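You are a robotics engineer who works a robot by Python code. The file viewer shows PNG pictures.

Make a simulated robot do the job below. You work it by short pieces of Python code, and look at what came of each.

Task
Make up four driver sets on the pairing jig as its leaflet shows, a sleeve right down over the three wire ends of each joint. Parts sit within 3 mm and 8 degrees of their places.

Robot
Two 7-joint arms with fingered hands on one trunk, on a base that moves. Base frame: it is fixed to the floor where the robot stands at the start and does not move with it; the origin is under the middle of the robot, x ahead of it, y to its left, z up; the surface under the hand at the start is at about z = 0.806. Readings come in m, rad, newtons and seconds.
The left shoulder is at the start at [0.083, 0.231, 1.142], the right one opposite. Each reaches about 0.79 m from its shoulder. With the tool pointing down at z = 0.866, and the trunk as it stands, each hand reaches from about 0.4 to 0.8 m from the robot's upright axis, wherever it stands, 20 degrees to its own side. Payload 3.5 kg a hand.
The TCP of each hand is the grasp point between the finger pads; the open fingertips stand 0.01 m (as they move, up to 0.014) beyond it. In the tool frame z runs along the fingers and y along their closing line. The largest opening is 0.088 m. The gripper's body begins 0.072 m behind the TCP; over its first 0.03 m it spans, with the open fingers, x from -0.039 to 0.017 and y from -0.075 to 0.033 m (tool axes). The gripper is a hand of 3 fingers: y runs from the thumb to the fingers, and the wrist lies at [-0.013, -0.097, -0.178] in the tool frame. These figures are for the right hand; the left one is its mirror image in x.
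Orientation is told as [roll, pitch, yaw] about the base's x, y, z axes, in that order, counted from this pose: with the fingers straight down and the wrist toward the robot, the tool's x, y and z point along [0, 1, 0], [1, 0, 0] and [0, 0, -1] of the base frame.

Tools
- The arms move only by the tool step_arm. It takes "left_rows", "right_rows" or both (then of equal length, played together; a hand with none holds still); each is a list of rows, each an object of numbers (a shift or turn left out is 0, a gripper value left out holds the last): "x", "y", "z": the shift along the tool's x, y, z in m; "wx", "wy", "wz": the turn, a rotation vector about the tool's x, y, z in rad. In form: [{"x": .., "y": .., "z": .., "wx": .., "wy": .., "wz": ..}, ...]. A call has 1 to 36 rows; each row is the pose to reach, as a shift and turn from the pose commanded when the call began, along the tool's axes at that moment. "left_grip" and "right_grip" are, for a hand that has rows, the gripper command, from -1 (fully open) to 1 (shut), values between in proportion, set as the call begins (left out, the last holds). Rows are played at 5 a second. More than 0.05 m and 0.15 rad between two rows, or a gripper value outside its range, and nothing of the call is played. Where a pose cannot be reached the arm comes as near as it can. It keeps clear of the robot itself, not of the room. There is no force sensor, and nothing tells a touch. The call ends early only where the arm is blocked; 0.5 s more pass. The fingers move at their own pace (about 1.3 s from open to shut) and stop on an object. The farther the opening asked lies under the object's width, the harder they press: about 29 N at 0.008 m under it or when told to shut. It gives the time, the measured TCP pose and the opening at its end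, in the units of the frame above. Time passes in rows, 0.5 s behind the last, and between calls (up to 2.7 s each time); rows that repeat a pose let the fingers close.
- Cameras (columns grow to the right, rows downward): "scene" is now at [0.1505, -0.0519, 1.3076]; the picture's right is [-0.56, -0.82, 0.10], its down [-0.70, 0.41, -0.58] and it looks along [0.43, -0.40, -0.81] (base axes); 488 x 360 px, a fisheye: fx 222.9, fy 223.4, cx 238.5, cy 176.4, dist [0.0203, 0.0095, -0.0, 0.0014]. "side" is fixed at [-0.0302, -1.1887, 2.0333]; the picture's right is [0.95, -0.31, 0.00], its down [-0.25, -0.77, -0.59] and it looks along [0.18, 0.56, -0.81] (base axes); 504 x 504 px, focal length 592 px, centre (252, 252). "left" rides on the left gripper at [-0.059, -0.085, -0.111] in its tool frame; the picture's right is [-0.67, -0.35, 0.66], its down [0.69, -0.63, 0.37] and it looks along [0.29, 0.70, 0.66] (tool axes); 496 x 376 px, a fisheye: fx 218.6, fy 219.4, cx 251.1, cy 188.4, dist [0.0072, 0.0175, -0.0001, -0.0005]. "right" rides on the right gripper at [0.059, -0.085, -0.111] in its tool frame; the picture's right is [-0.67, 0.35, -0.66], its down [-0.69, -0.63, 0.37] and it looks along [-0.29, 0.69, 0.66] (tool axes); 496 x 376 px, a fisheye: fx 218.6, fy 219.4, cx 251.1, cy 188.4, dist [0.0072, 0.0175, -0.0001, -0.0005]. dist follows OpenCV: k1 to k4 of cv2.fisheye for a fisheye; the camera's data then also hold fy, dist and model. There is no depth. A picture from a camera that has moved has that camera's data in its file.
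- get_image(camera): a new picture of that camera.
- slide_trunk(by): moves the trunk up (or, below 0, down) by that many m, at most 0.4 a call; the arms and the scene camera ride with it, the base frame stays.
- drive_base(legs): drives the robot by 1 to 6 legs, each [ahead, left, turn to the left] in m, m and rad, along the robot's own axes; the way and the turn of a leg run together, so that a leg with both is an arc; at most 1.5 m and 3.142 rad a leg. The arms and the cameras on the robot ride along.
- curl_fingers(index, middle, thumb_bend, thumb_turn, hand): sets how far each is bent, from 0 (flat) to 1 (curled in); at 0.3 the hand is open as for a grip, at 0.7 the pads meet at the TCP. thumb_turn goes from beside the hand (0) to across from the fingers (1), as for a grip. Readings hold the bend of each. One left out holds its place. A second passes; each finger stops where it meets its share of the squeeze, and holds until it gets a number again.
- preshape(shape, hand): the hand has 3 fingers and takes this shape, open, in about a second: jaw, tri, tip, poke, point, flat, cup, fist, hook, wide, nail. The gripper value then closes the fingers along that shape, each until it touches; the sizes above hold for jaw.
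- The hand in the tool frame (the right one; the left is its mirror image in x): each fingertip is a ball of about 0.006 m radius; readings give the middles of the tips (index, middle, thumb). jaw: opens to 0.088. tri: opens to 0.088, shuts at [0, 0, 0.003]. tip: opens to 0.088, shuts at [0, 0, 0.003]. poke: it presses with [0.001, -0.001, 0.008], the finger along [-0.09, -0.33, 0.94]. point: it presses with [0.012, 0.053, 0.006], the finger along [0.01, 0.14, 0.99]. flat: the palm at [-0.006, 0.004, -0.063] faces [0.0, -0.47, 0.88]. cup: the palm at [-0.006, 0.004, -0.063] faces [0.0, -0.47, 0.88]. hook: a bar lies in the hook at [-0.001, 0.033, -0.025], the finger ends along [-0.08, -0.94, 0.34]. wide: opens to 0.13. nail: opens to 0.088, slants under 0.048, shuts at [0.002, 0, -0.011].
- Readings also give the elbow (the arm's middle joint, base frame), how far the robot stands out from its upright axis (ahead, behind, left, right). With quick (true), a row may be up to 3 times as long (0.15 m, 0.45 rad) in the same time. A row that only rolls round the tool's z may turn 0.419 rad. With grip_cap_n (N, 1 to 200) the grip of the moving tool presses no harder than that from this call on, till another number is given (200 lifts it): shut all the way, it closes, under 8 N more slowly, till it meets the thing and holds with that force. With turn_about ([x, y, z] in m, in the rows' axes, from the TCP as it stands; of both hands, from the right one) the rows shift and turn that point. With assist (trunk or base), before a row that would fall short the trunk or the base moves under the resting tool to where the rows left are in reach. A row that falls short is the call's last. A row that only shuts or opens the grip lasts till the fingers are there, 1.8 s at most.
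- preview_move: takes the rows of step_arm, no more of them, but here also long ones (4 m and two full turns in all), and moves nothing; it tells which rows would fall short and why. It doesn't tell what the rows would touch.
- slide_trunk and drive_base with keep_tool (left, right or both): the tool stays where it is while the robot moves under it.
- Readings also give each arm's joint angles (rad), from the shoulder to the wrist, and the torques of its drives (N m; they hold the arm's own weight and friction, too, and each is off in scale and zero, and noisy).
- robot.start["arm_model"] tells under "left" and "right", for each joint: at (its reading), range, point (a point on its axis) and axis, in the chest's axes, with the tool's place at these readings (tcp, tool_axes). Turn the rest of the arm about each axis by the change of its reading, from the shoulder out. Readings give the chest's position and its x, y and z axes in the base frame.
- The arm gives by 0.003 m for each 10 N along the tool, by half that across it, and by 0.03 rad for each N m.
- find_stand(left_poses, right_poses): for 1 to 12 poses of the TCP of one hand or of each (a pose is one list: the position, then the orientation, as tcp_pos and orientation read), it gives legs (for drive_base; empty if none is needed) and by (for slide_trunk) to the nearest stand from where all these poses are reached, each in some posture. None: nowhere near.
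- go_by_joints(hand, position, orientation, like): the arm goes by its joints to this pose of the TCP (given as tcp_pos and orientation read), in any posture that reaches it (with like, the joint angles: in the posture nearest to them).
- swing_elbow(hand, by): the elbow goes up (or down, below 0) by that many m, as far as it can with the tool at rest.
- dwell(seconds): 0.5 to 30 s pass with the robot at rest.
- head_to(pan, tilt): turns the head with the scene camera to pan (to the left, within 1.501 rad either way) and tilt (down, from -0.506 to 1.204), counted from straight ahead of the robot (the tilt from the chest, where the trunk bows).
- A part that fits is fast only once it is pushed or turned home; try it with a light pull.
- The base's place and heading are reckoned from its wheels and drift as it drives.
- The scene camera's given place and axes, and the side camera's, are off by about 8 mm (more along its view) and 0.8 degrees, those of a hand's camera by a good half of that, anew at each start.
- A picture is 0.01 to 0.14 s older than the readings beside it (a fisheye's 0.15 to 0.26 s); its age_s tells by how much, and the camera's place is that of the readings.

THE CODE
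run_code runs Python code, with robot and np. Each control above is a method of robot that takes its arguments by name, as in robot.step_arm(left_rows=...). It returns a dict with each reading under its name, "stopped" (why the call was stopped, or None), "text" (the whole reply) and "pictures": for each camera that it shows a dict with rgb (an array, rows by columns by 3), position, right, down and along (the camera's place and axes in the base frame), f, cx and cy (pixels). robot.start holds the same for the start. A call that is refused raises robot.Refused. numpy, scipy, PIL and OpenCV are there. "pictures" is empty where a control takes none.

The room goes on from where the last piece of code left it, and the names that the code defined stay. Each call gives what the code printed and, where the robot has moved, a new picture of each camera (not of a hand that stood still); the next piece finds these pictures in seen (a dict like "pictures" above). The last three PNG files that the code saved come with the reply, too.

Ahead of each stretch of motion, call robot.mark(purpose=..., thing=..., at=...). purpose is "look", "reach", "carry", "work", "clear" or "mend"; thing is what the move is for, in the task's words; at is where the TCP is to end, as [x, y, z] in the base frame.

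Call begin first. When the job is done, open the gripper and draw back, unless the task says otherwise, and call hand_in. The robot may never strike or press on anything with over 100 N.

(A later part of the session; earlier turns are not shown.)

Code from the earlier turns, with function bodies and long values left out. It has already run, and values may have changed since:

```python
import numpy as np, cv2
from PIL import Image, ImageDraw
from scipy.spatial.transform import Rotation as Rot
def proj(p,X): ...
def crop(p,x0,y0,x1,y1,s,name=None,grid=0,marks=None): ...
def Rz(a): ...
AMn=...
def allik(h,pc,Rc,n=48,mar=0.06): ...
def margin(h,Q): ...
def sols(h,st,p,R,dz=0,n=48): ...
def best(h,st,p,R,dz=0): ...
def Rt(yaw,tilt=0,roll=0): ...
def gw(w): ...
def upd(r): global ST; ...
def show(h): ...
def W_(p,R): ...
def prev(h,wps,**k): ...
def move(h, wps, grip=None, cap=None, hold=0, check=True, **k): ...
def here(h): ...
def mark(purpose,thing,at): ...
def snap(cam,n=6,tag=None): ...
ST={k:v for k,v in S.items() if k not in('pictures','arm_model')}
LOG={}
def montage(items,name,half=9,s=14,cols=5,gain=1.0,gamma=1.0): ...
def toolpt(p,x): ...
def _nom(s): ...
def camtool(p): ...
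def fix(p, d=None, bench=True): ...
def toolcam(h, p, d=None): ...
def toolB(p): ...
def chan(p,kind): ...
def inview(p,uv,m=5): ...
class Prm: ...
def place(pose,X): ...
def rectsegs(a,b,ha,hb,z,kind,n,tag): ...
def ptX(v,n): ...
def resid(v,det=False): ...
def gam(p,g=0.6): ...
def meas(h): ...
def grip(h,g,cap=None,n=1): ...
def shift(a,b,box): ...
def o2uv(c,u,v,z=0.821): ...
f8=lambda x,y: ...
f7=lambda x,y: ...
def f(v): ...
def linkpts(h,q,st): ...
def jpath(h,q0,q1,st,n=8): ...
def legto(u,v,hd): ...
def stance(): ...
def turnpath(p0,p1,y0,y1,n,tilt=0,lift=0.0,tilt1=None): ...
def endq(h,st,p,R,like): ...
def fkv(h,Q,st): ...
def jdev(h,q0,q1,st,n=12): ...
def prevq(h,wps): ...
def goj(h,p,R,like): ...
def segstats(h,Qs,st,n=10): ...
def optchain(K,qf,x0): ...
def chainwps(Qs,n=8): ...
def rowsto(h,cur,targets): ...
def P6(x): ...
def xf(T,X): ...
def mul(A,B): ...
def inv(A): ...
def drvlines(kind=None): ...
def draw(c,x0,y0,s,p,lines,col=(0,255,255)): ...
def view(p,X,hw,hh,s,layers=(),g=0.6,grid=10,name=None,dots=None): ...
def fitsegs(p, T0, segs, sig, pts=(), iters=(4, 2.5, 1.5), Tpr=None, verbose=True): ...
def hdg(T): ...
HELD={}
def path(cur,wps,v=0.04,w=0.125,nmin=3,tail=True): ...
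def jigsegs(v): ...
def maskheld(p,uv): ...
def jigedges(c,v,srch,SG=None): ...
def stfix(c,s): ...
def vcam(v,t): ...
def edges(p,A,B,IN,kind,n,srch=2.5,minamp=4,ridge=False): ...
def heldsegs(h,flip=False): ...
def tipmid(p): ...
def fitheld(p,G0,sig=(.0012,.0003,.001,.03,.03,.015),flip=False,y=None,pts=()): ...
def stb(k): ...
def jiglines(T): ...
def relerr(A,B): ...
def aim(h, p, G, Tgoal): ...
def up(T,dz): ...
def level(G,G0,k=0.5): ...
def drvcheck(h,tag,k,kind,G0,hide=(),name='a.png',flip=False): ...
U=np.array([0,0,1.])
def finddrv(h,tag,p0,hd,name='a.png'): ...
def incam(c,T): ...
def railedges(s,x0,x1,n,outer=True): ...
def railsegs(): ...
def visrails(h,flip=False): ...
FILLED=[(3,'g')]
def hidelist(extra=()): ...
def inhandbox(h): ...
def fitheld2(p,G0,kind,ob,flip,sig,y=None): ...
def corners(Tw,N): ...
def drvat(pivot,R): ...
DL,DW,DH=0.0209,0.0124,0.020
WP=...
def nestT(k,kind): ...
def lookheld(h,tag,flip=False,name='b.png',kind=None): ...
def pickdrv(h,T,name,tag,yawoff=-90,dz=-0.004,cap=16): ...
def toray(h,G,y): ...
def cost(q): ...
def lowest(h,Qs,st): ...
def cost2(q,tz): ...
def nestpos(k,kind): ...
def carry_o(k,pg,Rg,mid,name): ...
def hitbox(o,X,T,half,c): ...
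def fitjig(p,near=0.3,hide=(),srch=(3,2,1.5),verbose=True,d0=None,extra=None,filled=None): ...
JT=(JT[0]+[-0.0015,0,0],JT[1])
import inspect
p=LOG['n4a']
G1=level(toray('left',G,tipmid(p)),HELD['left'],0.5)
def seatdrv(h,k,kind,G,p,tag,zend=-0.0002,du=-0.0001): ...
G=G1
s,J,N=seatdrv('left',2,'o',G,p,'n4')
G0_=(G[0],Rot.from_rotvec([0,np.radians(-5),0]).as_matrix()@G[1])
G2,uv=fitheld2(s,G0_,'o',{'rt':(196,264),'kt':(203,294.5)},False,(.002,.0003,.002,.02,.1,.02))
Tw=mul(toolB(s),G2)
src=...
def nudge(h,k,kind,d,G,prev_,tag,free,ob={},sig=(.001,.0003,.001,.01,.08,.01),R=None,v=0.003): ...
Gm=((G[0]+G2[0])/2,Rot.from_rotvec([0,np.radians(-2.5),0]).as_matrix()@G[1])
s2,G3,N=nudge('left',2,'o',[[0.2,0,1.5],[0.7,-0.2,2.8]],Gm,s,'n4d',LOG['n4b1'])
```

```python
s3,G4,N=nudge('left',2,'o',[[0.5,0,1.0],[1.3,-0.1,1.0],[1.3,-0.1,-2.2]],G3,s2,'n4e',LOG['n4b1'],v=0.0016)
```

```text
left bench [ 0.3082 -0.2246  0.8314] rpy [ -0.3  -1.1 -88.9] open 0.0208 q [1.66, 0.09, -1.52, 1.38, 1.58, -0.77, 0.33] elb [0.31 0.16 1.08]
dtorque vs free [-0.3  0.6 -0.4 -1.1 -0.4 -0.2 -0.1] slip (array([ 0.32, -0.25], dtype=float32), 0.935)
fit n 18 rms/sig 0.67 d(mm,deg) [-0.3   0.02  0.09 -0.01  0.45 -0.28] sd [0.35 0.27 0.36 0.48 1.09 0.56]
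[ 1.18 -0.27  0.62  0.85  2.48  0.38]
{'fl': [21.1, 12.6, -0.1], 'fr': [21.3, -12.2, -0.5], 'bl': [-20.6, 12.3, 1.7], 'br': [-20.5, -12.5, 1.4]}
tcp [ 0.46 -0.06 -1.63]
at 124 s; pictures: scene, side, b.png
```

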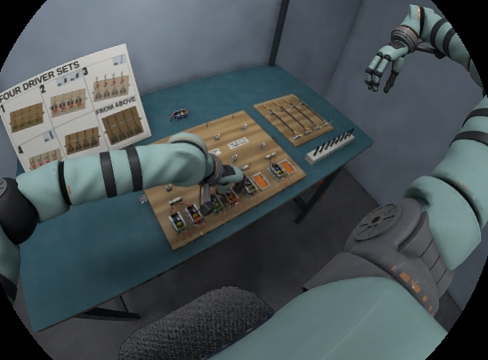

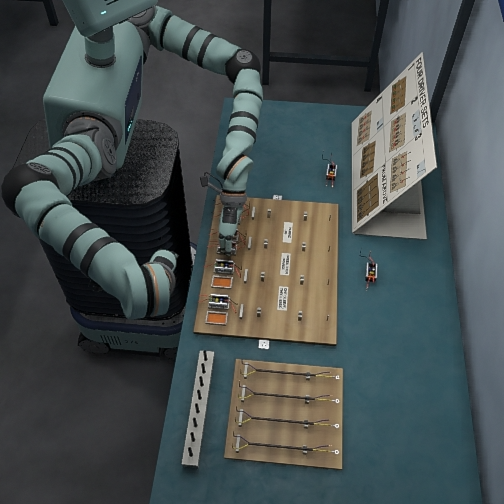

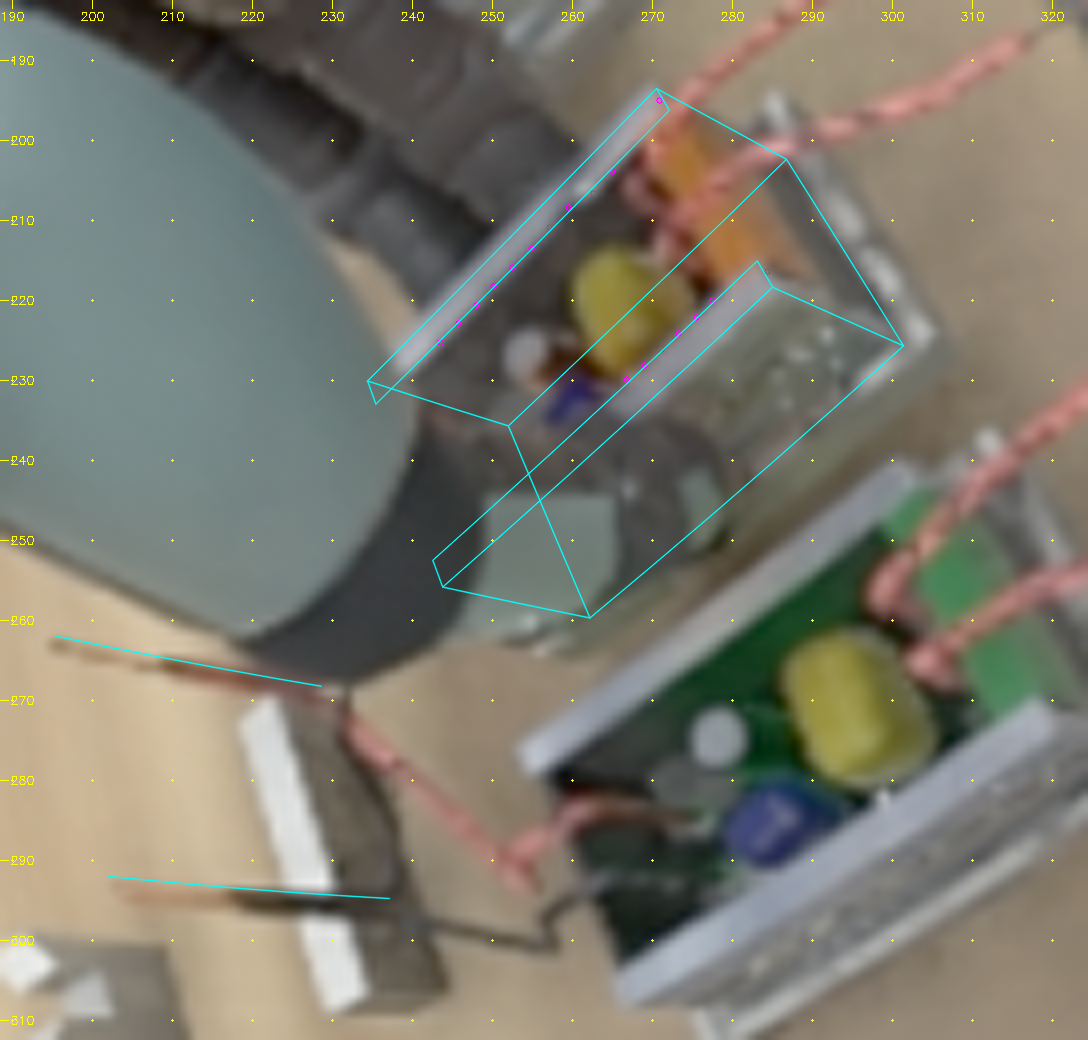

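```python
src='''
def letgo_o(k,tag):
    p0,R0_=here('left')
    mark('clear','orange driver, station %d'%k,p0+[0,-0.0012,0.028])
    grip('left',gw(0.029))
    move('left',[(p0+[0,-0.0012,0.004],R0_),(p0+[0,-0.0012,0.028],Rt(-90))],v=0.02)
    q=snap('left',12,tag); FILLED.append((k,'o'))
    J,uj=fitjig(q,hide=hidelist(),verbose=False); N=mul(J,nestT(k,'o'))
    view(fix(q),N[0]+[0.012,0.012,-0.005],62,60,8,[([xf(N,l) for l in drvlines('o')]+[xf(mul(J,nestT(k,'g')),l) for l in drvlines('g')],(255,255,0))],name='b.png')
    return q,J
'''
open('lib13.py','w').write(src); exec(compile(src,'lib13.py','exec'))
q,J=letgo_o(2,'n4f')
```

```text
left bench [ 0.3082 -0.2236  0.8304] rpy [ -0.3  -1.1 -89. ] open 0.0283 q [1.66, 0.09, -1.52, 1.38, 1.58, -0.77, 0.33] elb [0.31 0.16 1.08]
[[-0.0046, 0.0197, 0.0035], [0.0089, 0.0199, 0.003], [-0.0002, -0.0198, 0.0014]]
left bench [ 0.3079 -0.2265  0.8603] rpy [  0.1   0.4 -89.8] open 0.029 q [1.73, 0.09, -1.48, 1.39, 1.67, -0.84, 0.33] elb [0.31 0.16 1.1 ]
at 126 s; pictures: scene, left, side, b.png
```

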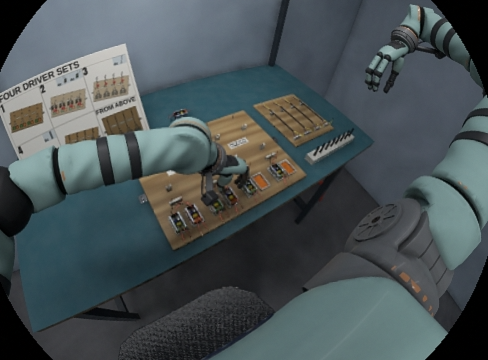

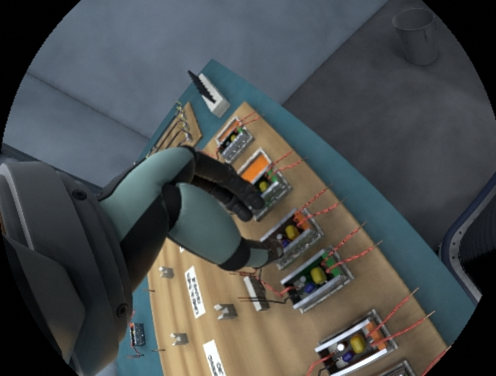

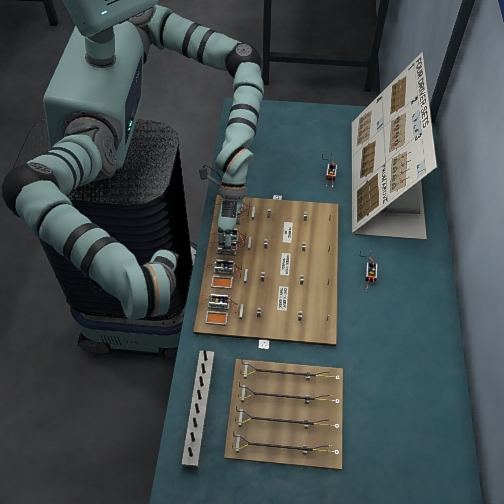

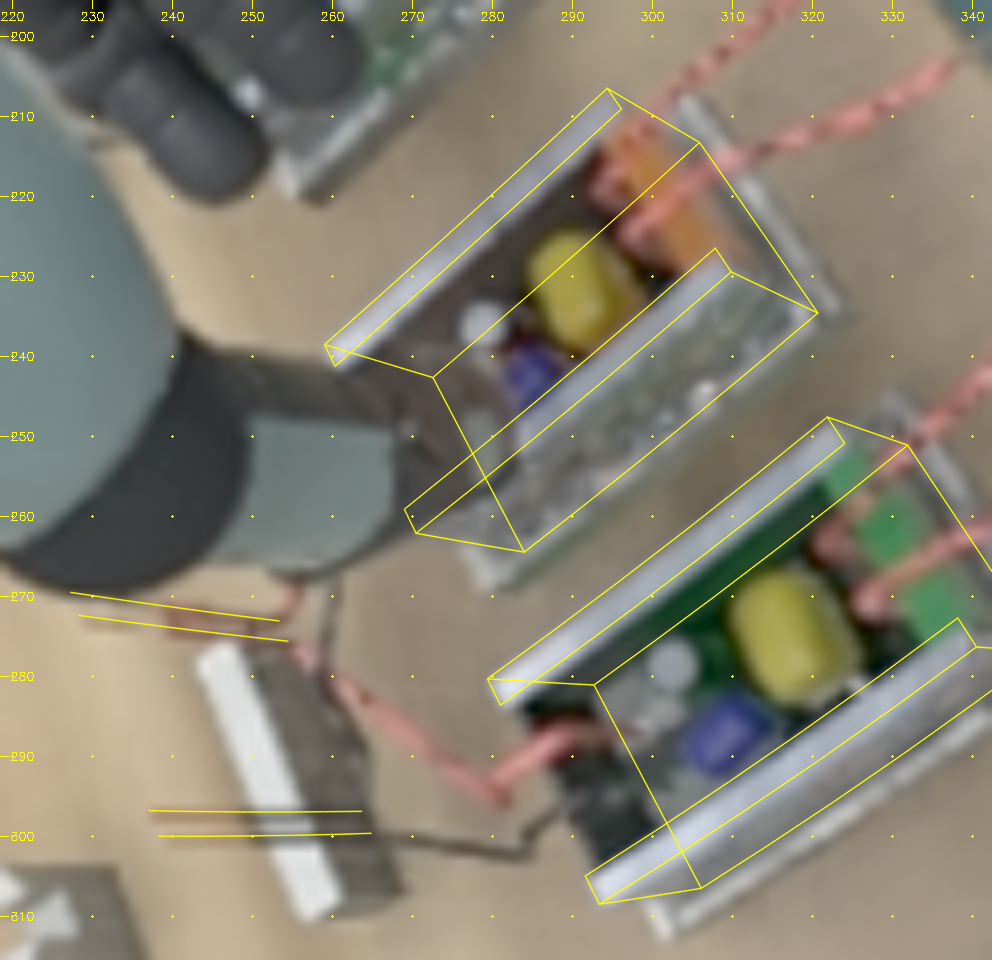

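```python
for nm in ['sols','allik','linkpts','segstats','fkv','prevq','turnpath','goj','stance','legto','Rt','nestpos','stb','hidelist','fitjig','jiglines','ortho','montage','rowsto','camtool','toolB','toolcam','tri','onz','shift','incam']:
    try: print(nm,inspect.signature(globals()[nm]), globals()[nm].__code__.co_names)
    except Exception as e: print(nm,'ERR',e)
print({k:v for k,v in ST.items() if k!='text' and 'joint' not in k})
print(AMn['left']['rng'],AMn['right']['rng'])
```

```text
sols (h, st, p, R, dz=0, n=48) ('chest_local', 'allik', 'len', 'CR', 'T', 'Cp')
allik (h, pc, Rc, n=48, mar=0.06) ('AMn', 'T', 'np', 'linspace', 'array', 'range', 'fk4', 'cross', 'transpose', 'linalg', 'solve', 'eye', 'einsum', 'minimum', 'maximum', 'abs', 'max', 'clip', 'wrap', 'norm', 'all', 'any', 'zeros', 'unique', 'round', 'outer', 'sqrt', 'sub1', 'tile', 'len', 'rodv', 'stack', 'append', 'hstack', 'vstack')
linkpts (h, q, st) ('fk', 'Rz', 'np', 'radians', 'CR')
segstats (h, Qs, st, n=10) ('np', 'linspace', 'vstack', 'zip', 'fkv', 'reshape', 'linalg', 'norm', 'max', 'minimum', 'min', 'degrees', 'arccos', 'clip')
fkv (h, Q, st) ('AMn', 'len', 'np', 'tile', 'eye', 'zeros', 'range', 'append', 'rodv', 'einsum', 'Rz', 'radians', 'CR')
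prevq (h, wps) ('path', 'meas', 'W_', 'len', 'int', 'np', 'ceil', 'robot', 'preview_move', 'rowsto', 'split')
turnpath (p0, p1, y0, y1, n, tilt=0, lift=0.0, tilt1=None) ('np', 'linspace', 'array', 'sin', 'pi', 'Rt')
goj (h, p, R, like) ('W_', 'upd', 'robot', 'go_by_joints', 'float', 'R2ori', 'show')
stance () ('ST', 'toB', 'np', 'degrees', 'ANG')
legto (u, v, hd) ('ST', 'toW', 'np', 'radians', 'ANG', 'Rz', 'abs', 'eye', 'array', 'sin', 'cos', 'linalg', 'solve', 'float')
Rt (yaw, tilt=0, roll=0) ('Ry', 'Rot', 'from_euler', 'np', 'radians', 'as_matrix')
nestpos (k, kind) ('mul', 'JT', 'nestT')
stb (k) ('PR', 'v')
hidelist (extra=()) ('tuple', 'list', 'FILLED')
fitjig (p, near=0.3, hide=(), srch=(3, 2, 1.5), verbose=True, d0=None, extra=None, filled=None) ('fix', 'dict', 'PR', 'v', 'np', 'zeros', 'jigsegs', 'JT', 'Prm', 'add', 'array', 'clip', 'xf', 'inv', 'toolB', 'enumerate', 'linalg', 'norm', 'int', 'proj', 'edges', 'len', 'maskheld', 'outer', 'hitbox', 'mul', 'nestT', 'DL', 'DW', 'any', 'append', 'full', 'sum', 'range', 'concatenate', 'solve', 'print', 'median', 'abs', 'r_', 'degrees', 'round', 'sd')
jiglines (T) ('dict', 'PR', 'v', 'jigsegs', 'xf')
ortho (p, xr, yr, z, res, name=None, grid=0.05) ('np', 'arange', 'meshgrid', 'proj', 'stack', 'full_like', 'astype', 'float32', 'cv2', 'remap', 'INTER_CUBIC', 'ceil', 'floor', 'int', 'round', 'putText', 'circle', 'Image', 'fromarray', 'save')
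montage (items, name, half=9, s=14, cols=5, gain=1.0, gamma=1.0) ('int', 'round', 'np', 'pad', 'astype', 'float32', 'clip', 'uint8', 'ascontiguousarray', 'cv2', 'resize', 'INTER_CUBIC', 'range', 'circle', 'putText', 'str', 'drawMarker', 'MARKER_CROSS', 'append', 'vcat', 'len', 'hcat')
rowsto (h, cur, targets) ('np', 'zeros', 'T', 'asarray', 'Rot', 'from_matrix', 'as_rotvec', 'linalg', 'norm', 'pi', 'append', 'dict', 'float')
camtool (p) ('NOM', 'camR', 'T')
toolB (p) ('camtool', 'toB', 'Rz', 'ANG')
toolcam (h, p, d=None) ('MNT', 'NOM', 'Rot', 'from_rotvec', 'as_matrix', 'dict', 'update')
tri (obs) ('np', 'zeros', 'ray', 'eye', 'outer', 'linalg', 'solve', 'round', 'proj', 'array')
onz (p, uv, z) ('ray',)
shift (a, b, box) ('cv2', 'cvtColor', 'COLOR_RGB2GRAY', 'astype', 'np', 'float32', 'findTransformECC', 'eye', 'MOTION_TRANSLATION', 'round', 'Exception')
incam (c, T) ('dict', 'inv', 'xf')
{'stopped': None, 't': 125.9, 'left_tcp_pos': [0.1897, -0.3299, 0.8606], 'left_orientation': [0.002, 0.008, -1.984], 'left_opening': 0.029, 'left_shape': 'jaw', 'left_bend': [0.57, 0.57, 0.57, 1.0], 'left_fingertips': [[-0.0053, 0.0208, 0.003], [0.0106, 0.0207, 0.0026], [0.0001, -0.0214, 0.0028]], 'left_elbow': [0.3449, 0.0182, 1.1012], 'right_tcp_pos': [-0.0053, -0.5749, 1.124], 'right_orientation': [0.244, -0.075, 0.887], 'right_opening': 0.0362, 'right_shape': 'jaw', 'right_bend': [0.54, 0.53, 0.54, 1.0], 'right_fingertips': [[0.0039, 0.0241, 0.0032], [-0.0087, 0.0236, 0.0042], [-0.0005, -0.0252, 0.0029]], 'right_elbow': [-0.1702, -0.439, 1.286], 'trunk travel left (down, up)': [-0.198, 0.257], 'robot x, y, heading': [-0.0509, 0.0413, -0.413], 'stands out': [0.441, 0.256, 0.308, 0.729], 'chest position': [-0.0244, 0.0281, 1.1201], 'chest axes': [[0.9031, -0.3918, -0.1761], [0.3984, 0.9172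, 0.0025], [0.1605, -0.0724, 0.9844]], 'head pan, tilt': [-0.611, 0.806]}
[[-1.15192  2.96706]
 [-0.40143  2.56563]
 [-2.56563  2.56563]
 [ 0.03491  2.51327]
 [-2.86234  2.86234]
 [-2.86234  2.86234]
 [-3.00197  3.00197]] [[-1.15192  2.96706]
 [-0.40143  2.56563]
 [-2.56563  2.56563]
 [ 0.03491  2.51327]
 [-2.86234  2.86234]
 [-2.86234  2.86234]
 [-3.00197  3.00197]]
at 126 s; pictures: none, as the robot has not moved
```

```python
print(stance())
r=sols('right',(-0.063,0,0),np.array([0.45,-0.2,0.84]),Rt(90)); print(type(r),[np.shape(x) for x in r] if isinstance(r,tuple) else np.shape(r))
print(Rt(90,20).round(2),Rt(90,0,20).round(2))
def best(h,st,p,R):
    r=sols(h,st,np.array(p),R); Q=r[0] if isinstance(r,tuple) else r
    if len(Q)==0: return None
    sg=1 if h=='left' else -1
    Q=Q[Q[:,2]<0]
    if len(Q)==0: return None
    m=margin(h,Q); return Q[m.argmax()],m.max()
vs=np.arange(0.3,-0.71,-0.05)
print('          ',' '.join('%5.2f'%v for v in vs))
for h in ['right','left']:
  for yaw in [90,-90]:
    for roll in [0,25,-25]:
      for u in [0.45]:
        row=[best(h,(-0.063,0,0),(u,v,0.84),Rt(yaw,0,roll)) for v in vs]
        print(h[0],'%4d %3d'%(yaw,roll),' '.join('  -  ' if x is None else '%5.2f'%x[1] for x in row))
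```

```text
(np.float64(-0.06326787385543234), np.float64(0.017136981584080092), np.float64(0.2368430610970006))
<class 'tuple'> [(53, 7), (53, 3)]
[[-0.94  0.   -0.34]
 [ 0.    1.    0.  ]
 [ 0.34  0.   -0.94]] [[-1.    0.   -0.  ]
 [ 0.    0.94 -0.34]
 [ 0.   -0.34 -0.94]]
            0.30  0.25  0.20  0.15  0.10  0.05  0.00 -0.05 -0.10 -0.15 -0.20 -0.25 -0.30 -0.35 -0.40 -0.45 -0.50 -0.55 -0.60 -0.65 -0.70
r   90   0   -     -    0.44  0.64  0.80  0.90  0.96  0.98  0.96  0.96  0.98  1.03  1.11  1.23  1.10  0.88  0.50   -     -     -     -  
r   90  25   -     -     -    0.27  0.54  0.73  0.87  0.96  0.99  0.95  0.92  0.92  0.95  1.01  1.10  1.21  1.08  0.83  0.34   -     -  
r   90 -25   -    0.41  0.62  0.79  0.94  1.07  1.08  1.06  1.06  1.09  1.16  1.24  1.11  0.92  0.61   -     -     -     -     -     -  
r  -90   0   -     -     -     -     -    0.29  0.52  0.68  0.66  0.61  0.59  0.59  0.55  0.50  0.49  0.49  0.50  0.59  0.79  1.00  0.73
r  -90  25   -     -     -    0.23  0.50  0.69  0.84  0.81  0.81  0.81  0.80  0.79  0.81  0.81  0.82  0.88  0.91  0.97  0.88  0.41   -  
r  -90 -25   -     -     -     -     -     -     -    0.29  0.39  0.41  0.42  0.39  0.40  0.36  0.28  0.27  0.31  0.48  0.67  0.87  0.96
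l   90   0  0.54  0.59  0.59  0.61  0.66  0.69  0.53  0.30   -     -     -     -     -     -     -     -     -     -     -     -     -  
l   90  25  0.81  0.79  0.80  0.81  0.81  0.81  0.84  0.69  0.50  0.24   -     -     -     -     -     -     -     -     -     -     -  
l   90 -25  0.40  0.40  0.42  0.41  0.39  0.29   -     -     -     -     -     -     -     -     -     -     -     -     -     -     -  
l  -90   0  1.12  1.03  0.98  0.96  0.96  0.99  0.96  0.90  0.80  0.65  0.44   -     -     -     -     -     -     -     -     -     -  
l  -90  25  0.95  0.92  0.92  0.95  0.99  0.96  0.87  0.73  0.55  0.28   -     -     -     -     -     -     -     -     -     -     -  
l  -90 -25  1.11  1.24  1.16  1.09  1.06  1.06  1.08  1.07  0.94  0.79  0.62  0.41   -     -     -     -     -     -     -     -     -
at 126 s; pictures: none, as the robot has not moved
```

```python
def f_(x): return '  -  ' if x is None else '%5.2f'%x[1]
for u0 in [-0.063,-0.045]:
 for hd in [0,-10,10]:
  for v0 in [-0.22,-0.26,-0.30]:
    st=(u0,v0,hd)
    L=[best('left',st,(0.666,-0.255,0.819),Rt(-4.1)),best('left',st,(0.666,-0.255,0.885),Rt(-4.1)),best('right',st,(0.666,-0.255,0.819),Rt(-4.1)),best('left',st,nestpos(3,'o'),Rt(-90)),best('left',st,nestpos(4,'o'),Rt(-90)),
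       best('right',st,(0.45,-0.103,0.84),Rt(90)),best('right',st,(0.45,-0.103,0.9),Rt(90)),best('right',st,(0.45,-0.71,0.83),Rt(90)),best('right',st,(0.45,-0.71,0.9),Rt(90))]
    print(st,' '.join(f_(x) for x in L))
```

```text
(-0.063, -0.22, 0)   -     -     -    0.69  0.60  0.76  0.80  0.57  0.72
(-0.063, -0.26, 0)   -     -     -    0.59  0.73  0.62  0.68  0.86  0.96
(-0.063, -0.3, 0)   -    0.55   -    0.50  0.74  0.45  0.53  1.05  1.13
(-0.063, -0.22, -10)  0.59  0.75   -    0.51  0.81  0.44  0.51   -     -  
(-0.063, -0.26, -10)  0.79  0.91   -    0.41  0.69  0.23  0.34  0.47  0.65
(-0.063, -0.3, -10)  0.91  1.02   -    0.34  0.57   -     -    0.76  0.88
(-0.063, -0.22, 10)   -     -    0.86  0.71  0.38  1.00  1.00  0.81  0.92
(-0.063, -0.26, 10)   -     -    0.70  0.76  0.51  0.90  0.93  1.04  1.00
(-0.063, -0.3, 10)   -     -    0.42  0.68  0.64  0.77  0.82  1.15  1.06
(-0.045, -0.22, 0)   -     -    0.53  0.63  0.60  0.78  0.81  0.76  0.87
(-0.045, -0.26, 0)  0.36  0.61   -    0.52  0.72  0.65  0.71  0.99  1.08
(-0.045, -0.3, 0)  0.63  0.78   -    0.44  0.68  0.50  0.57  1.16  1.15
(-0.045, -0.22, -10)  0.80  0.92   -    0.46  0.77  0.50  0.56   -    0.53
(-0.045, -0.26, -10)  0.95  1.05   -    0.36  0.63  0.33  0.41  0.71  0.83
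(-0.045, -0.3, -10)  1.05  1.15   -    0.28  0.51   -    0.20  0.92  1.02
(-0.045, -0.22, 10)   -     -    1.01  0.71  0.39  1.00  0.94  0.94  0.96
(-0.045, -0.26, 10)   -     -    0.88  0.70  0.52  0.93  0.96  1.12  1.00
(-0.045, -0.3, 10)   -     -    0.69  0.61  0.65  0.80  0.85  1.17  1.06
at 126 s; pictures: none, as the robot has not moved
```

```python
D3=np.array([0.5645,0.0725,0.8227])
mark('reach','orange driver for station 3',D3+[0,0,0.062])
p0,_=here('left')
wps=[(p0+[0.01,0.02,0.04],Rt(-84)),(np.array([0.44,-0.04,0.925]),Rt(-35)),(D3+[0,0,0.062],Rt(-5.3))]
move('left',wps,grip=gw(0.044),w=0.14)
T=finddrv('left','d3',D3,84.7)
```

```text
left bench [0.5647 0.0746 0.883 ] rpy [ 0.  -0.  -5.7] open 0.0424 q [1.75, 0.69, -1.66, 1.47, 1.36, -1.11, 1.61] elb [0.32 0.32 1.16]
fit n 44 rms/sig 0.46 d(mm,deg) [-1.23  2.1  -0.97  0.    0.   -0.13] sd [0.4  0.29 0.76 0.01 0.01 0.39]
[0.5633 0.0746 0.8217] 84.6
at 129 s; pictures: scene, left, side, a.png
```

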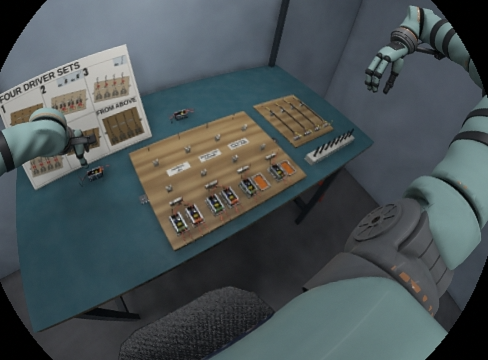

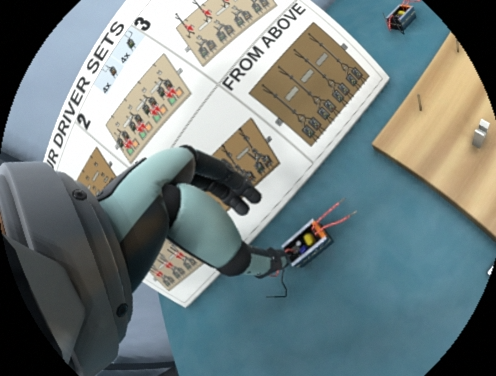

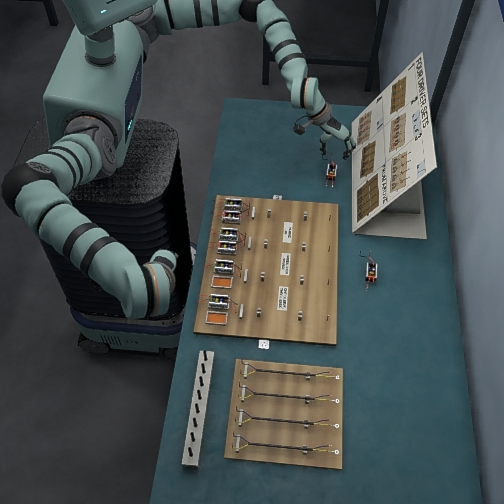

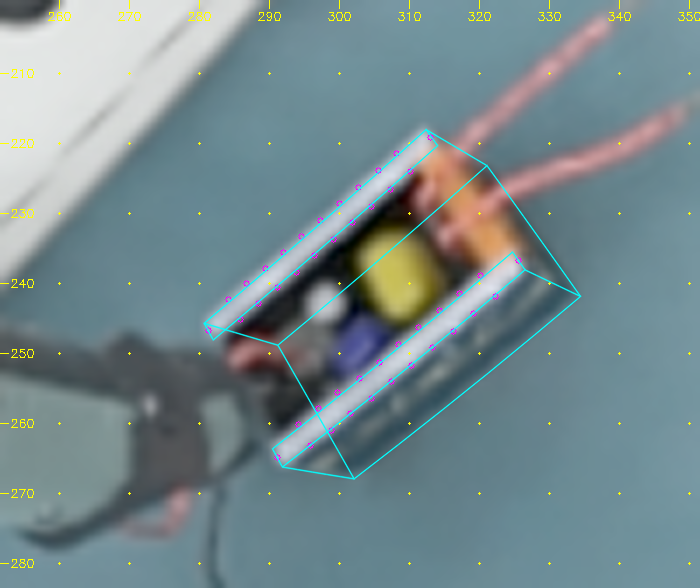

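```python
Image.fromarray(crop(gam(LOG['d3'],1.0),100,0,400,200,5)).save('c.png')
pg,Rg=pickdrv('left',T,'orange driver for station 3','d3a',dz=-0.0035)
n=nestpos(3,'o')
mark('carry','orange driver to station 3',n+[0,0,0.08])
move('left',[(pg+0.035*U,Rg),(np.array([0.45,0.04,0.915]),Rt(-42)),(np.array([0.306,-0.006,0.915]),Rt(-86))],w=0.14)
lg=legto(-0.06,-0.27,-4); print(lg)
r=upd(robot.drive_base(legs=[lg])); print(stance()); show('left'); show('right')
p=snap('left',12,'n3_0'); p['held']=True
J,uj=fitjig(p,hide=hidelist(),srch=(6,4,2.5,1.5)); print(J[0],hdg(J),JT[0],hdg(JT))
view(fix(p),n+[0.03,0.03,0],110,100,5,[(jiglines(J),(0,255,255))],name='a.png',dots=uj)
```

```text
left bench [0.5646 0.0723 0.8184] rpy [ 0.1 -0.  -5.2] open 0.0424 q [1.63, 0.62, -1.68, 1.39, 1.21, -1.05, 1.66] elb [0.32 0.31 1.11]
fit n 33 rms/sig 0.53 d(mm,deg) [ 2.66 -0.82 -3.24  0.   -0.    0.86] sd [0.57 0.22 0.7  0.01 0.01 0.48]
in tool before closing [ 0.0016  0.0012 -0.0001] [ 0.0008  0.     -0.0016]
left bench [0.5647 0.0723 0.8185] rpy [ 0.1 -0.  -5.2] open 0.0213 q [1.63, 0.62, -1.68, 1.39, 1.21, -1.05, 1.66] elb [0.32 0.31 1.11]
[[-0.006, 0.0165, 0.0027], [0.009, 0.0173, 0.0037], [-0.0007, -0.0161, 0.0021]]
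left bench [ 0.3056 -0.0064  0.9146] rpy [ -0.1  -0.1 -85.7] open 0.0209 q [1.78, 0.87, -1.58, 2.16, 1.62, -0.72, 0.43] elb [0.3  0.37 1.18]
[0.012606747018643026, -0.28698374324752035, -0.07394686130641792]
(np.float64(-0.05758044579723551), np.float64(-0.2607899389581424), np.float64(-3.6019741662795153))
left bench [ 0.3074 -0.314   0.9157] rpy [ -0.   -0.1 -89.8] open 0.0206 q [1.79, 0.87, -1.59, 2.16, 1.62, -0.72, 0.43] elb [0.33 0.06 1.18]
right bench [ 0.1921 -0.8282  1.1227] rpy [14.  -4.4 70.4] open 0.0362 q [0.49, 2.24, -0.74, 1.21, -1.16, 2.48, 0.46] elb [-0.01 -0.75  1.29]
jig n 185 mad 0.12 d [ 1.44  4.93 -0.61  0.06 -0.02  0.49] sd [0.11 0.1  0.29 0.11 0.08 0.07]
[ 0.45843164 -0.24625804  0.8124344 ] 0.6153436863686358 [ 0.45752008 -0.25245757  0.81293487] 0.12841210597037417
at 138 s; pictures: scene, right, left, side, c.png, a.png
```

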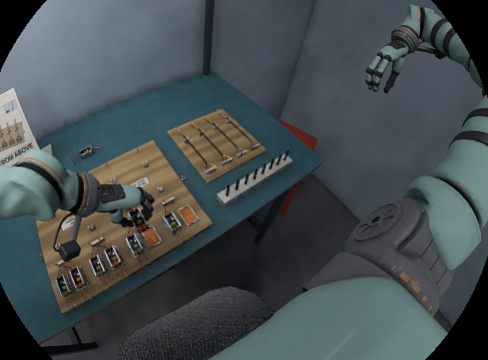

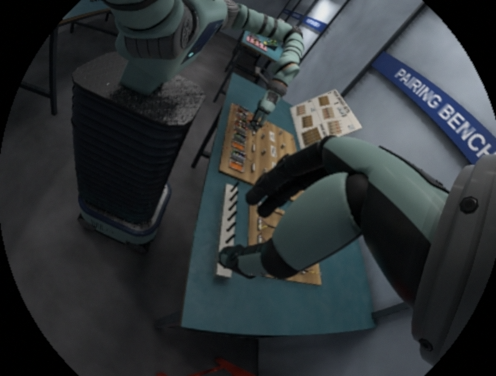

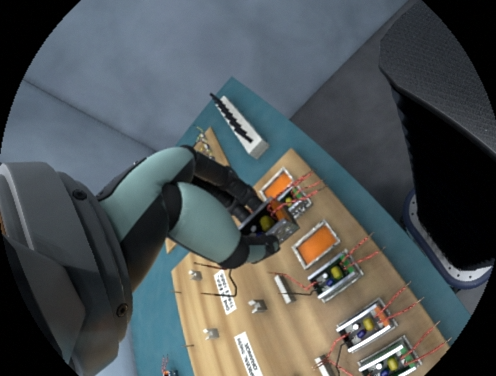

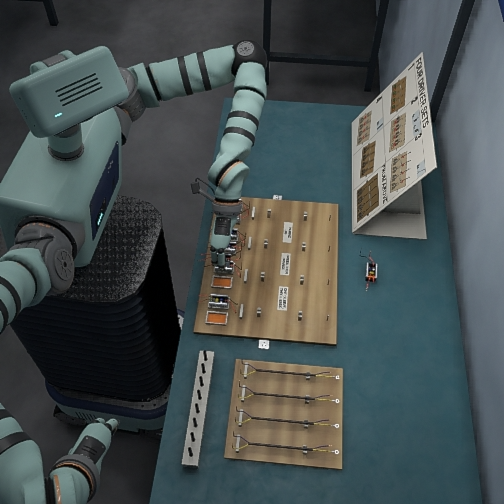

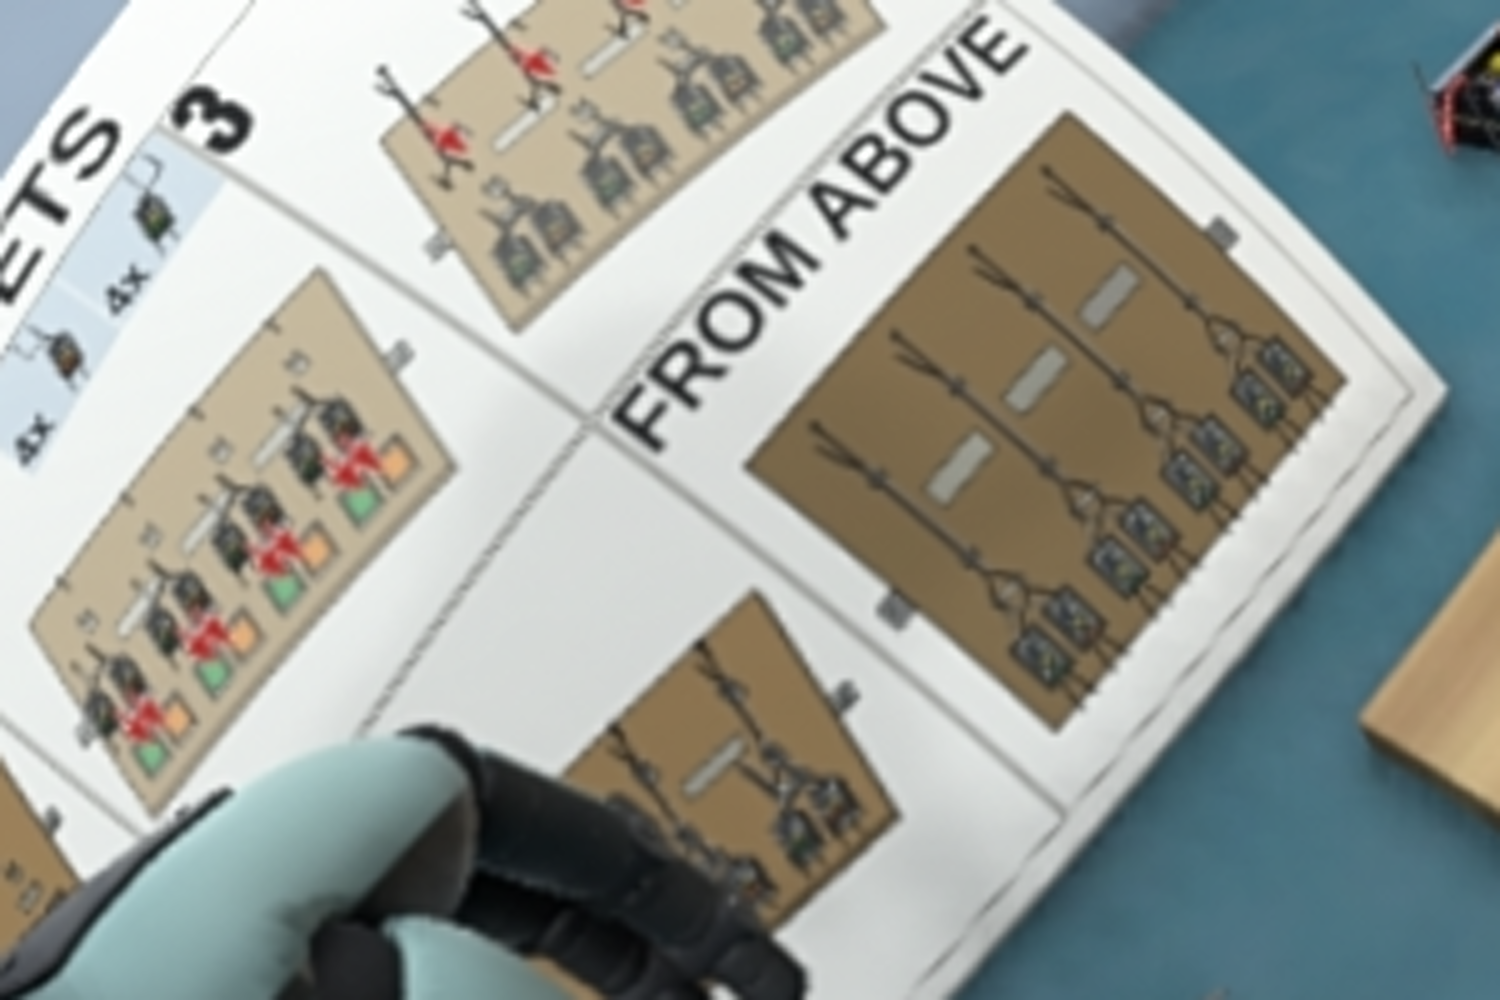

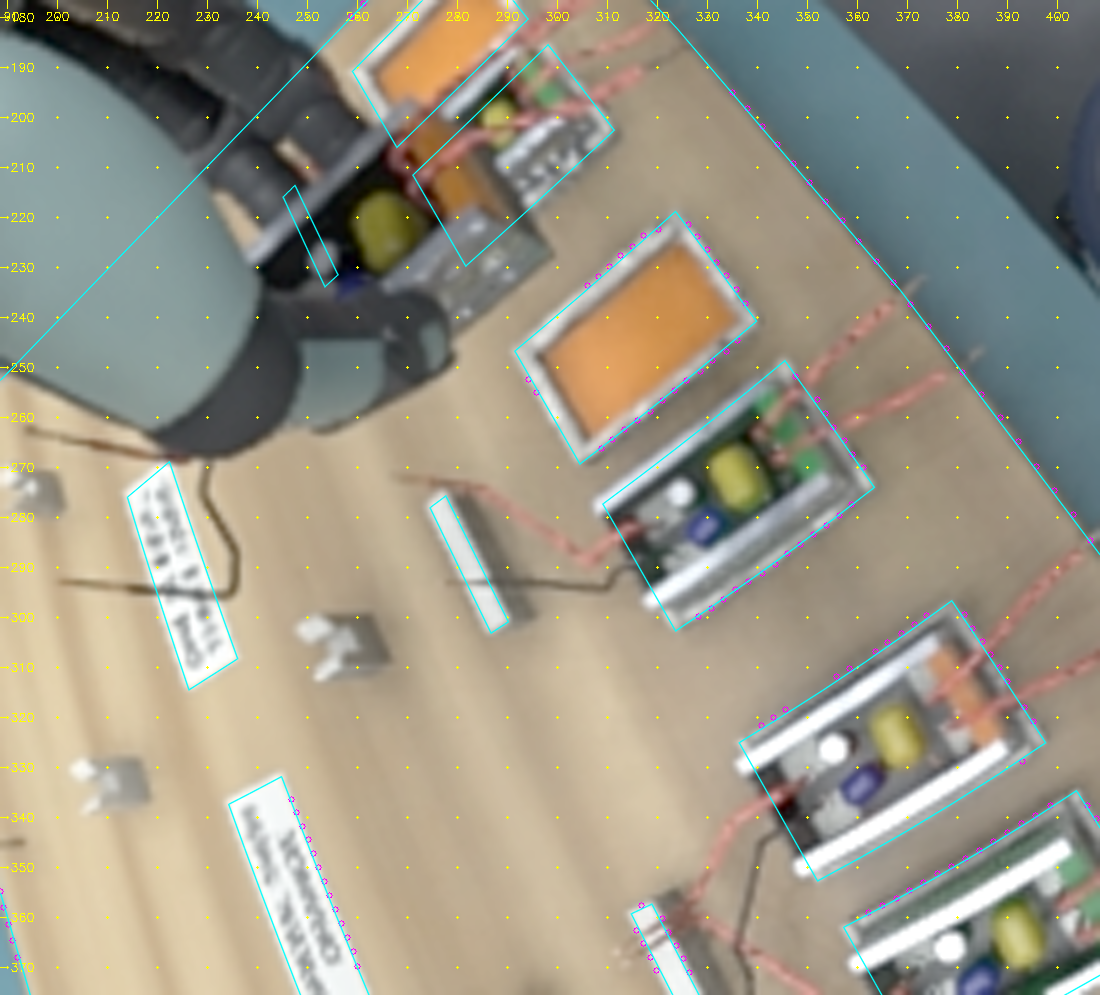

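```python
JT_old=JT; JT=(np.array([J[0][0],J[0][1],0.8127]),Rz(np.radians(hdg(J)))); SH=mul(JT,inv(JT_old))
G=lookheld('left','n3_1',kind='o'); p=LOG['n3_1']
G1=level(toray('left',G,tipmid(p)),HELD['left'],0.5)
q=toolcam('left',p)
view(q,xf(G1,(0.0441,0.02,0.008)),40,34,12,[([xf(G1,l) for l in drvlines('o')],(0,255,255))],name='a.png',grid=5)
print({k:proj(q,xf(G1,v)).round(1) for k,v in WP['o'].items()})
```

```text
fit n 33 rms/sig 0.59 d(mm,deg) [ 1.57  0.18  0.72  0.97  0.27 -1.05] sd [0.2  0.29 0.38 0.49 0.71 0.56]
G [ 0.0024  0.0007 -0.0008] tips mid 0.0005
{'kb': array([236.8, 296.2]), 'kt': array([202.8, 293.8]), 'rb': array([227.3, 269.9]), 'rt': array([195.1, 263.8])}
at 138 s; pictures: b.png, a.png
```

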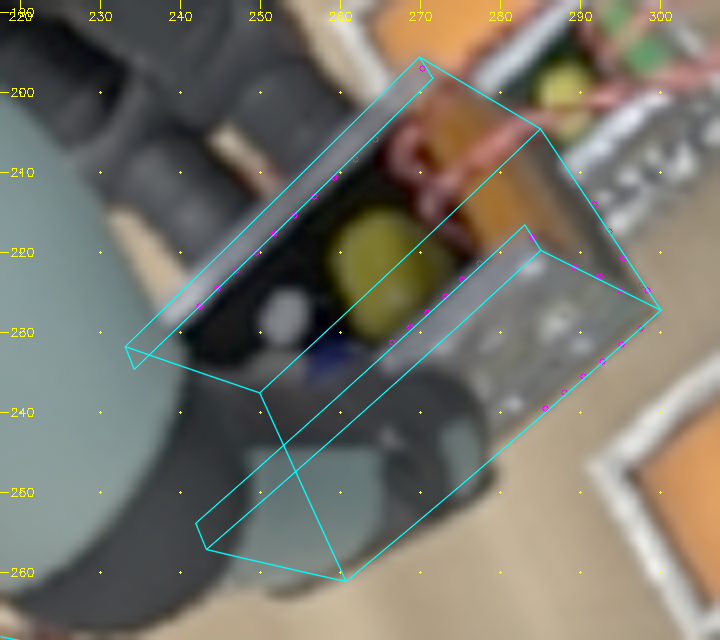

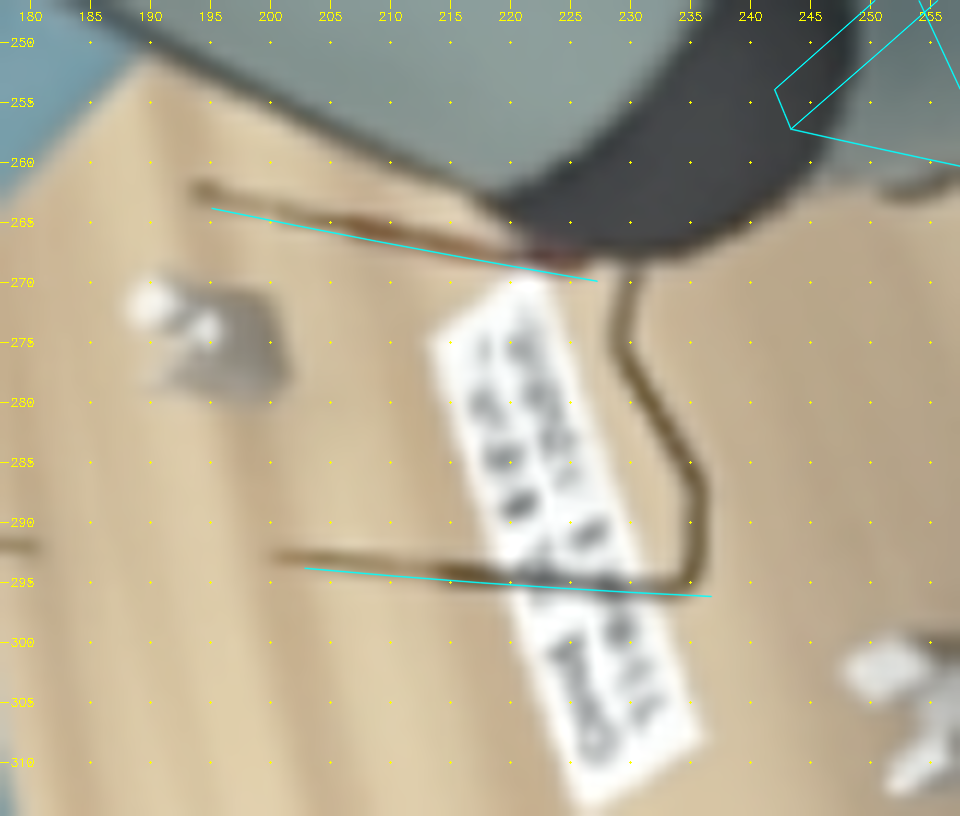

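```python
src='''
def fitheld3(p,G0,kind,ob,name='a.png'):
    q=toolcam(p['cam'],p); q['mask']=False; G0=toray(p['cam'],G0,tipmid(p))
    G,uv=fitsegs(q,G0,heldsegs(p['cam'],False),[.001,.0003,.001,.015,.03,.015],iters=(2.5,2,1.5),pts=[(WP[kind][k],np.array(u),0.5) for k,u in ob.items()])
    view(q,xf(G,(0.015,0.008,0.0)),68,62,7,[([xf(G,l) for l in drvlines(kind)],(0,255,255))],name=name,dots=uv); print(G[0].round(4),np.degrees(Rot.from_matrix(G[1]@np.diag([1,-1,-1.])).as_rotvec()).round(2)); return G
def tiltpose(N,a,z,pitch,b=0):
    R=Rot.from_rotvec([0,np.radians(pitch),0]).as_matrix(); e=np.array([DL,0,-DH])
    return mul(N,(e+[a,b,z]-R@e,R))
def seat_tilt(h,k,kind,G,p,tag):
    J,uj=fitjig(p,hide=hidelist(),verbose=False); N=mul(J,nestT(k,kind)); q=p
    for i,z in enumerate((0.0090,0.0016)):
        goal=tiltpose(N,-0.0010,z,5.5); tg=aim(h,q,G,goal)
        move(h,[(tg[0]+[-0.0008,-0.0008,0.014],tg[1]),(tg[0]+[0,0,0.004],tg[1]),tg] if i==0 else [(tg[0]+[0,0,0.005],tg[1]),tg],v=0.016 if i==0 else 0.004)
        q=snap(h,12,tag+'b%d'%i); q['held']=True; J,uj=fitjig(q,hide=hidelist([(k,kind)]),verbose=False); N=mul(J,nestT(k,kind)); sh=shift(p['rgb'],q['rgb'],inhandbox(h)); Tw=mul(toolB(q),G); e=relerr(Tw,tiltpose(N,-0.0010,z,5.5)); print('err',e,'slip px',sh); corners(Tw,N)
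        if np.abs(e[:2]).max()>3 or sh is None or np.abs(sh[0]).max()>1.3: raise RuntimeError('check')
    wps=[aim(h,q,G,tiltpose(N,*x)) for x in [(0.0008,0.0016,5.5),(0.0008,0.0012,2.5),(0.0003,-0.0002,0.3)]]
    move(h,wps,v=0.002,w=0.035)
    s=snap(h,12,tag+'c'); s['held']=True; J,uj=fitjig(s,hide=hidelist([(k,kind)]),verbose=False); N=mul(J,nestT(k,kind)); print('down',relerr(mul(toolB(s),G),N),'slip px',shift(q['rgb'],s['rgb'],inhandbox(h)),'dtorque',np.round(np.array(s['st'][h+'_joint torques'])-q['st'][h+'_joint torques'],1))
    G2,uv=fitheld2(s,G,kind,{},False,(.001,.0003,.001,.01,.08,.01)); corners(mul(toolB(s),G2),N)
    view(fix(s),N[0]+[0.012,0.012,-0.005],68,65,7,[([xf(N,l) for l in drvlines(kind)],(0,255,255))],name='b.png')
    return s,J,N
'''
open('lib14.py','w').write(src); exec(compile(src,'lib14.py','exec'))
G=fitheld3(p,G1,'o',{'kt':(200.3,292.7),'kb':(235.3,295.6),'rt':(193.6,262.0)})
N=mul(J,nestT(3,'o')); corners(tiltpose(N,-0.001,0.0016,5.5),N)
```

```text
fit n 38 rms/sig 0.68 d(mm,deg) [0.07 0.18 0.05 1.22 0.86 0.15] sd [0.19 0.21 0.3  0.39 0.58 0.43]
[ 0.0023  0.0007 -0.001 ] [ 1.7   1.01 -0.9 ]
{'fl': [19.9, 12.4, 1.6], 'fr': [19.9, -12.4, 1.6], 'bl': [-21.7, 12.4, 5.6], 'br': [-21.7, -12.4, 5.6]}
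at 138 s; pictures: a.png
```

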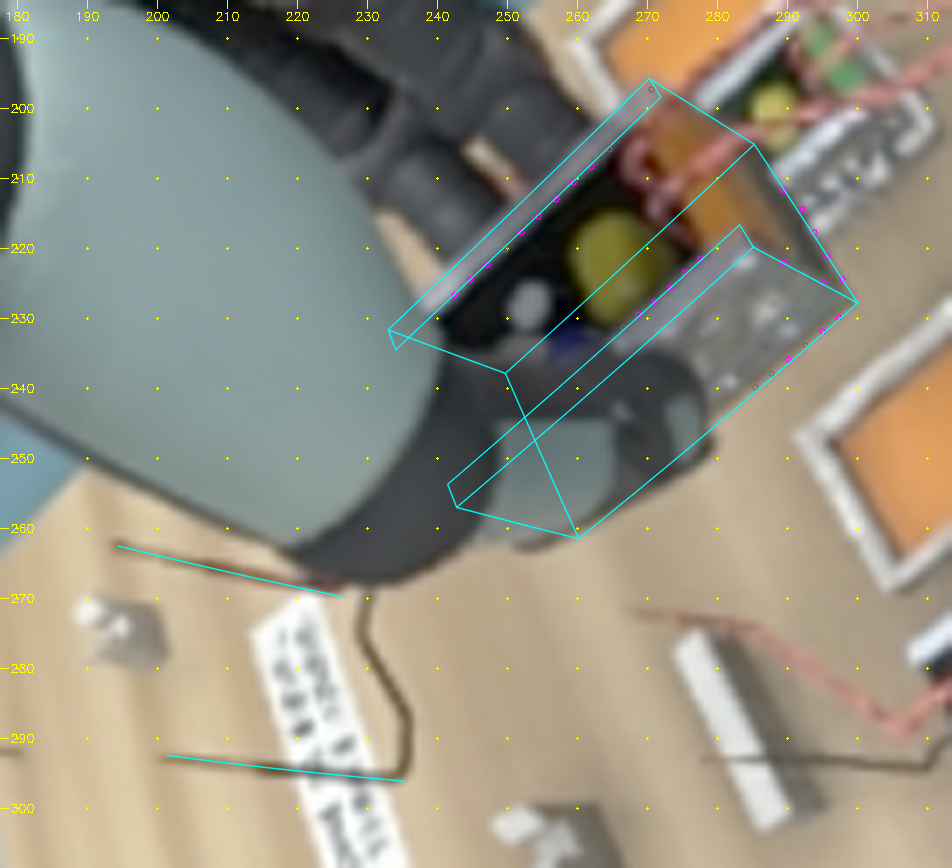

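```python
def halfroll(G):
    w=Rot.from_matrix(G[1]@np.diag([1,-1,-1.])).as_rotvec(); w[0]*=0.5; return (G[0],Rot.from_rotvec(w).as_matrix()@np.diag([1,-1,-1.]))
G=halfroll(G)
mark('carry','orange driver into station 3',nestpos(3,'o'))
s,J,N=seat_tilt('left',3,'o',G,p,'n3o')
```

```text
left bench [ 0.3061 -0.3166  0.8439] rpy [ -6.3  -0.8 -90.4] open 0.0206 q [1.61, 0.78, -1.63, 2.02, 1.63, -0.64, 0.25] elb [0.33 0.05 1.12]
err [-0.19 -1.2   0.9   0.28 -0.09 -0.1 ] slip px (array([0.34, 0.01], dtype=float32), 0.912)
{'fl': [19.9, 11.3, 10.0], 'fr': [19.8, -13.5, 9.9], 'bl': [-21.8, 11.3, 13.9], 'br': [-21.8, -13.5, 13.8]}
left bench [ 0.3063 -0.3145  0.8351] rpy [ -6.8  -1.2 -90.4] open 0.0206 q [1.58, 0.78, -1.63, 2.01, 1.62, -0.63, 0.22] elb [0.33 0.06 1.11]
err [-0.48  4.32  0.84 -0.45  0.42 -0.21] slip px (array([-0.06,  0.01], dtype=float32), 0.927)
{'fl': [19.4, 16.5, 2.2], 'fr': [19.3, -8.3, 2.4], 'bl': [-22.2, 16.6, 6.6], 'br': [-22.3, -8.2, 6.8]}
Traceback (most recent call last):
  File "code120", line 5, in <module>
    s,J,N=seat_tilt('left',3,'o',G,p,'n3o')
          ~~~~~~~~~^^^^^^^^^^^^^^^^^^^^^^^^
RuntimeError: check
at 140 s; pictures: scene, left, side
```

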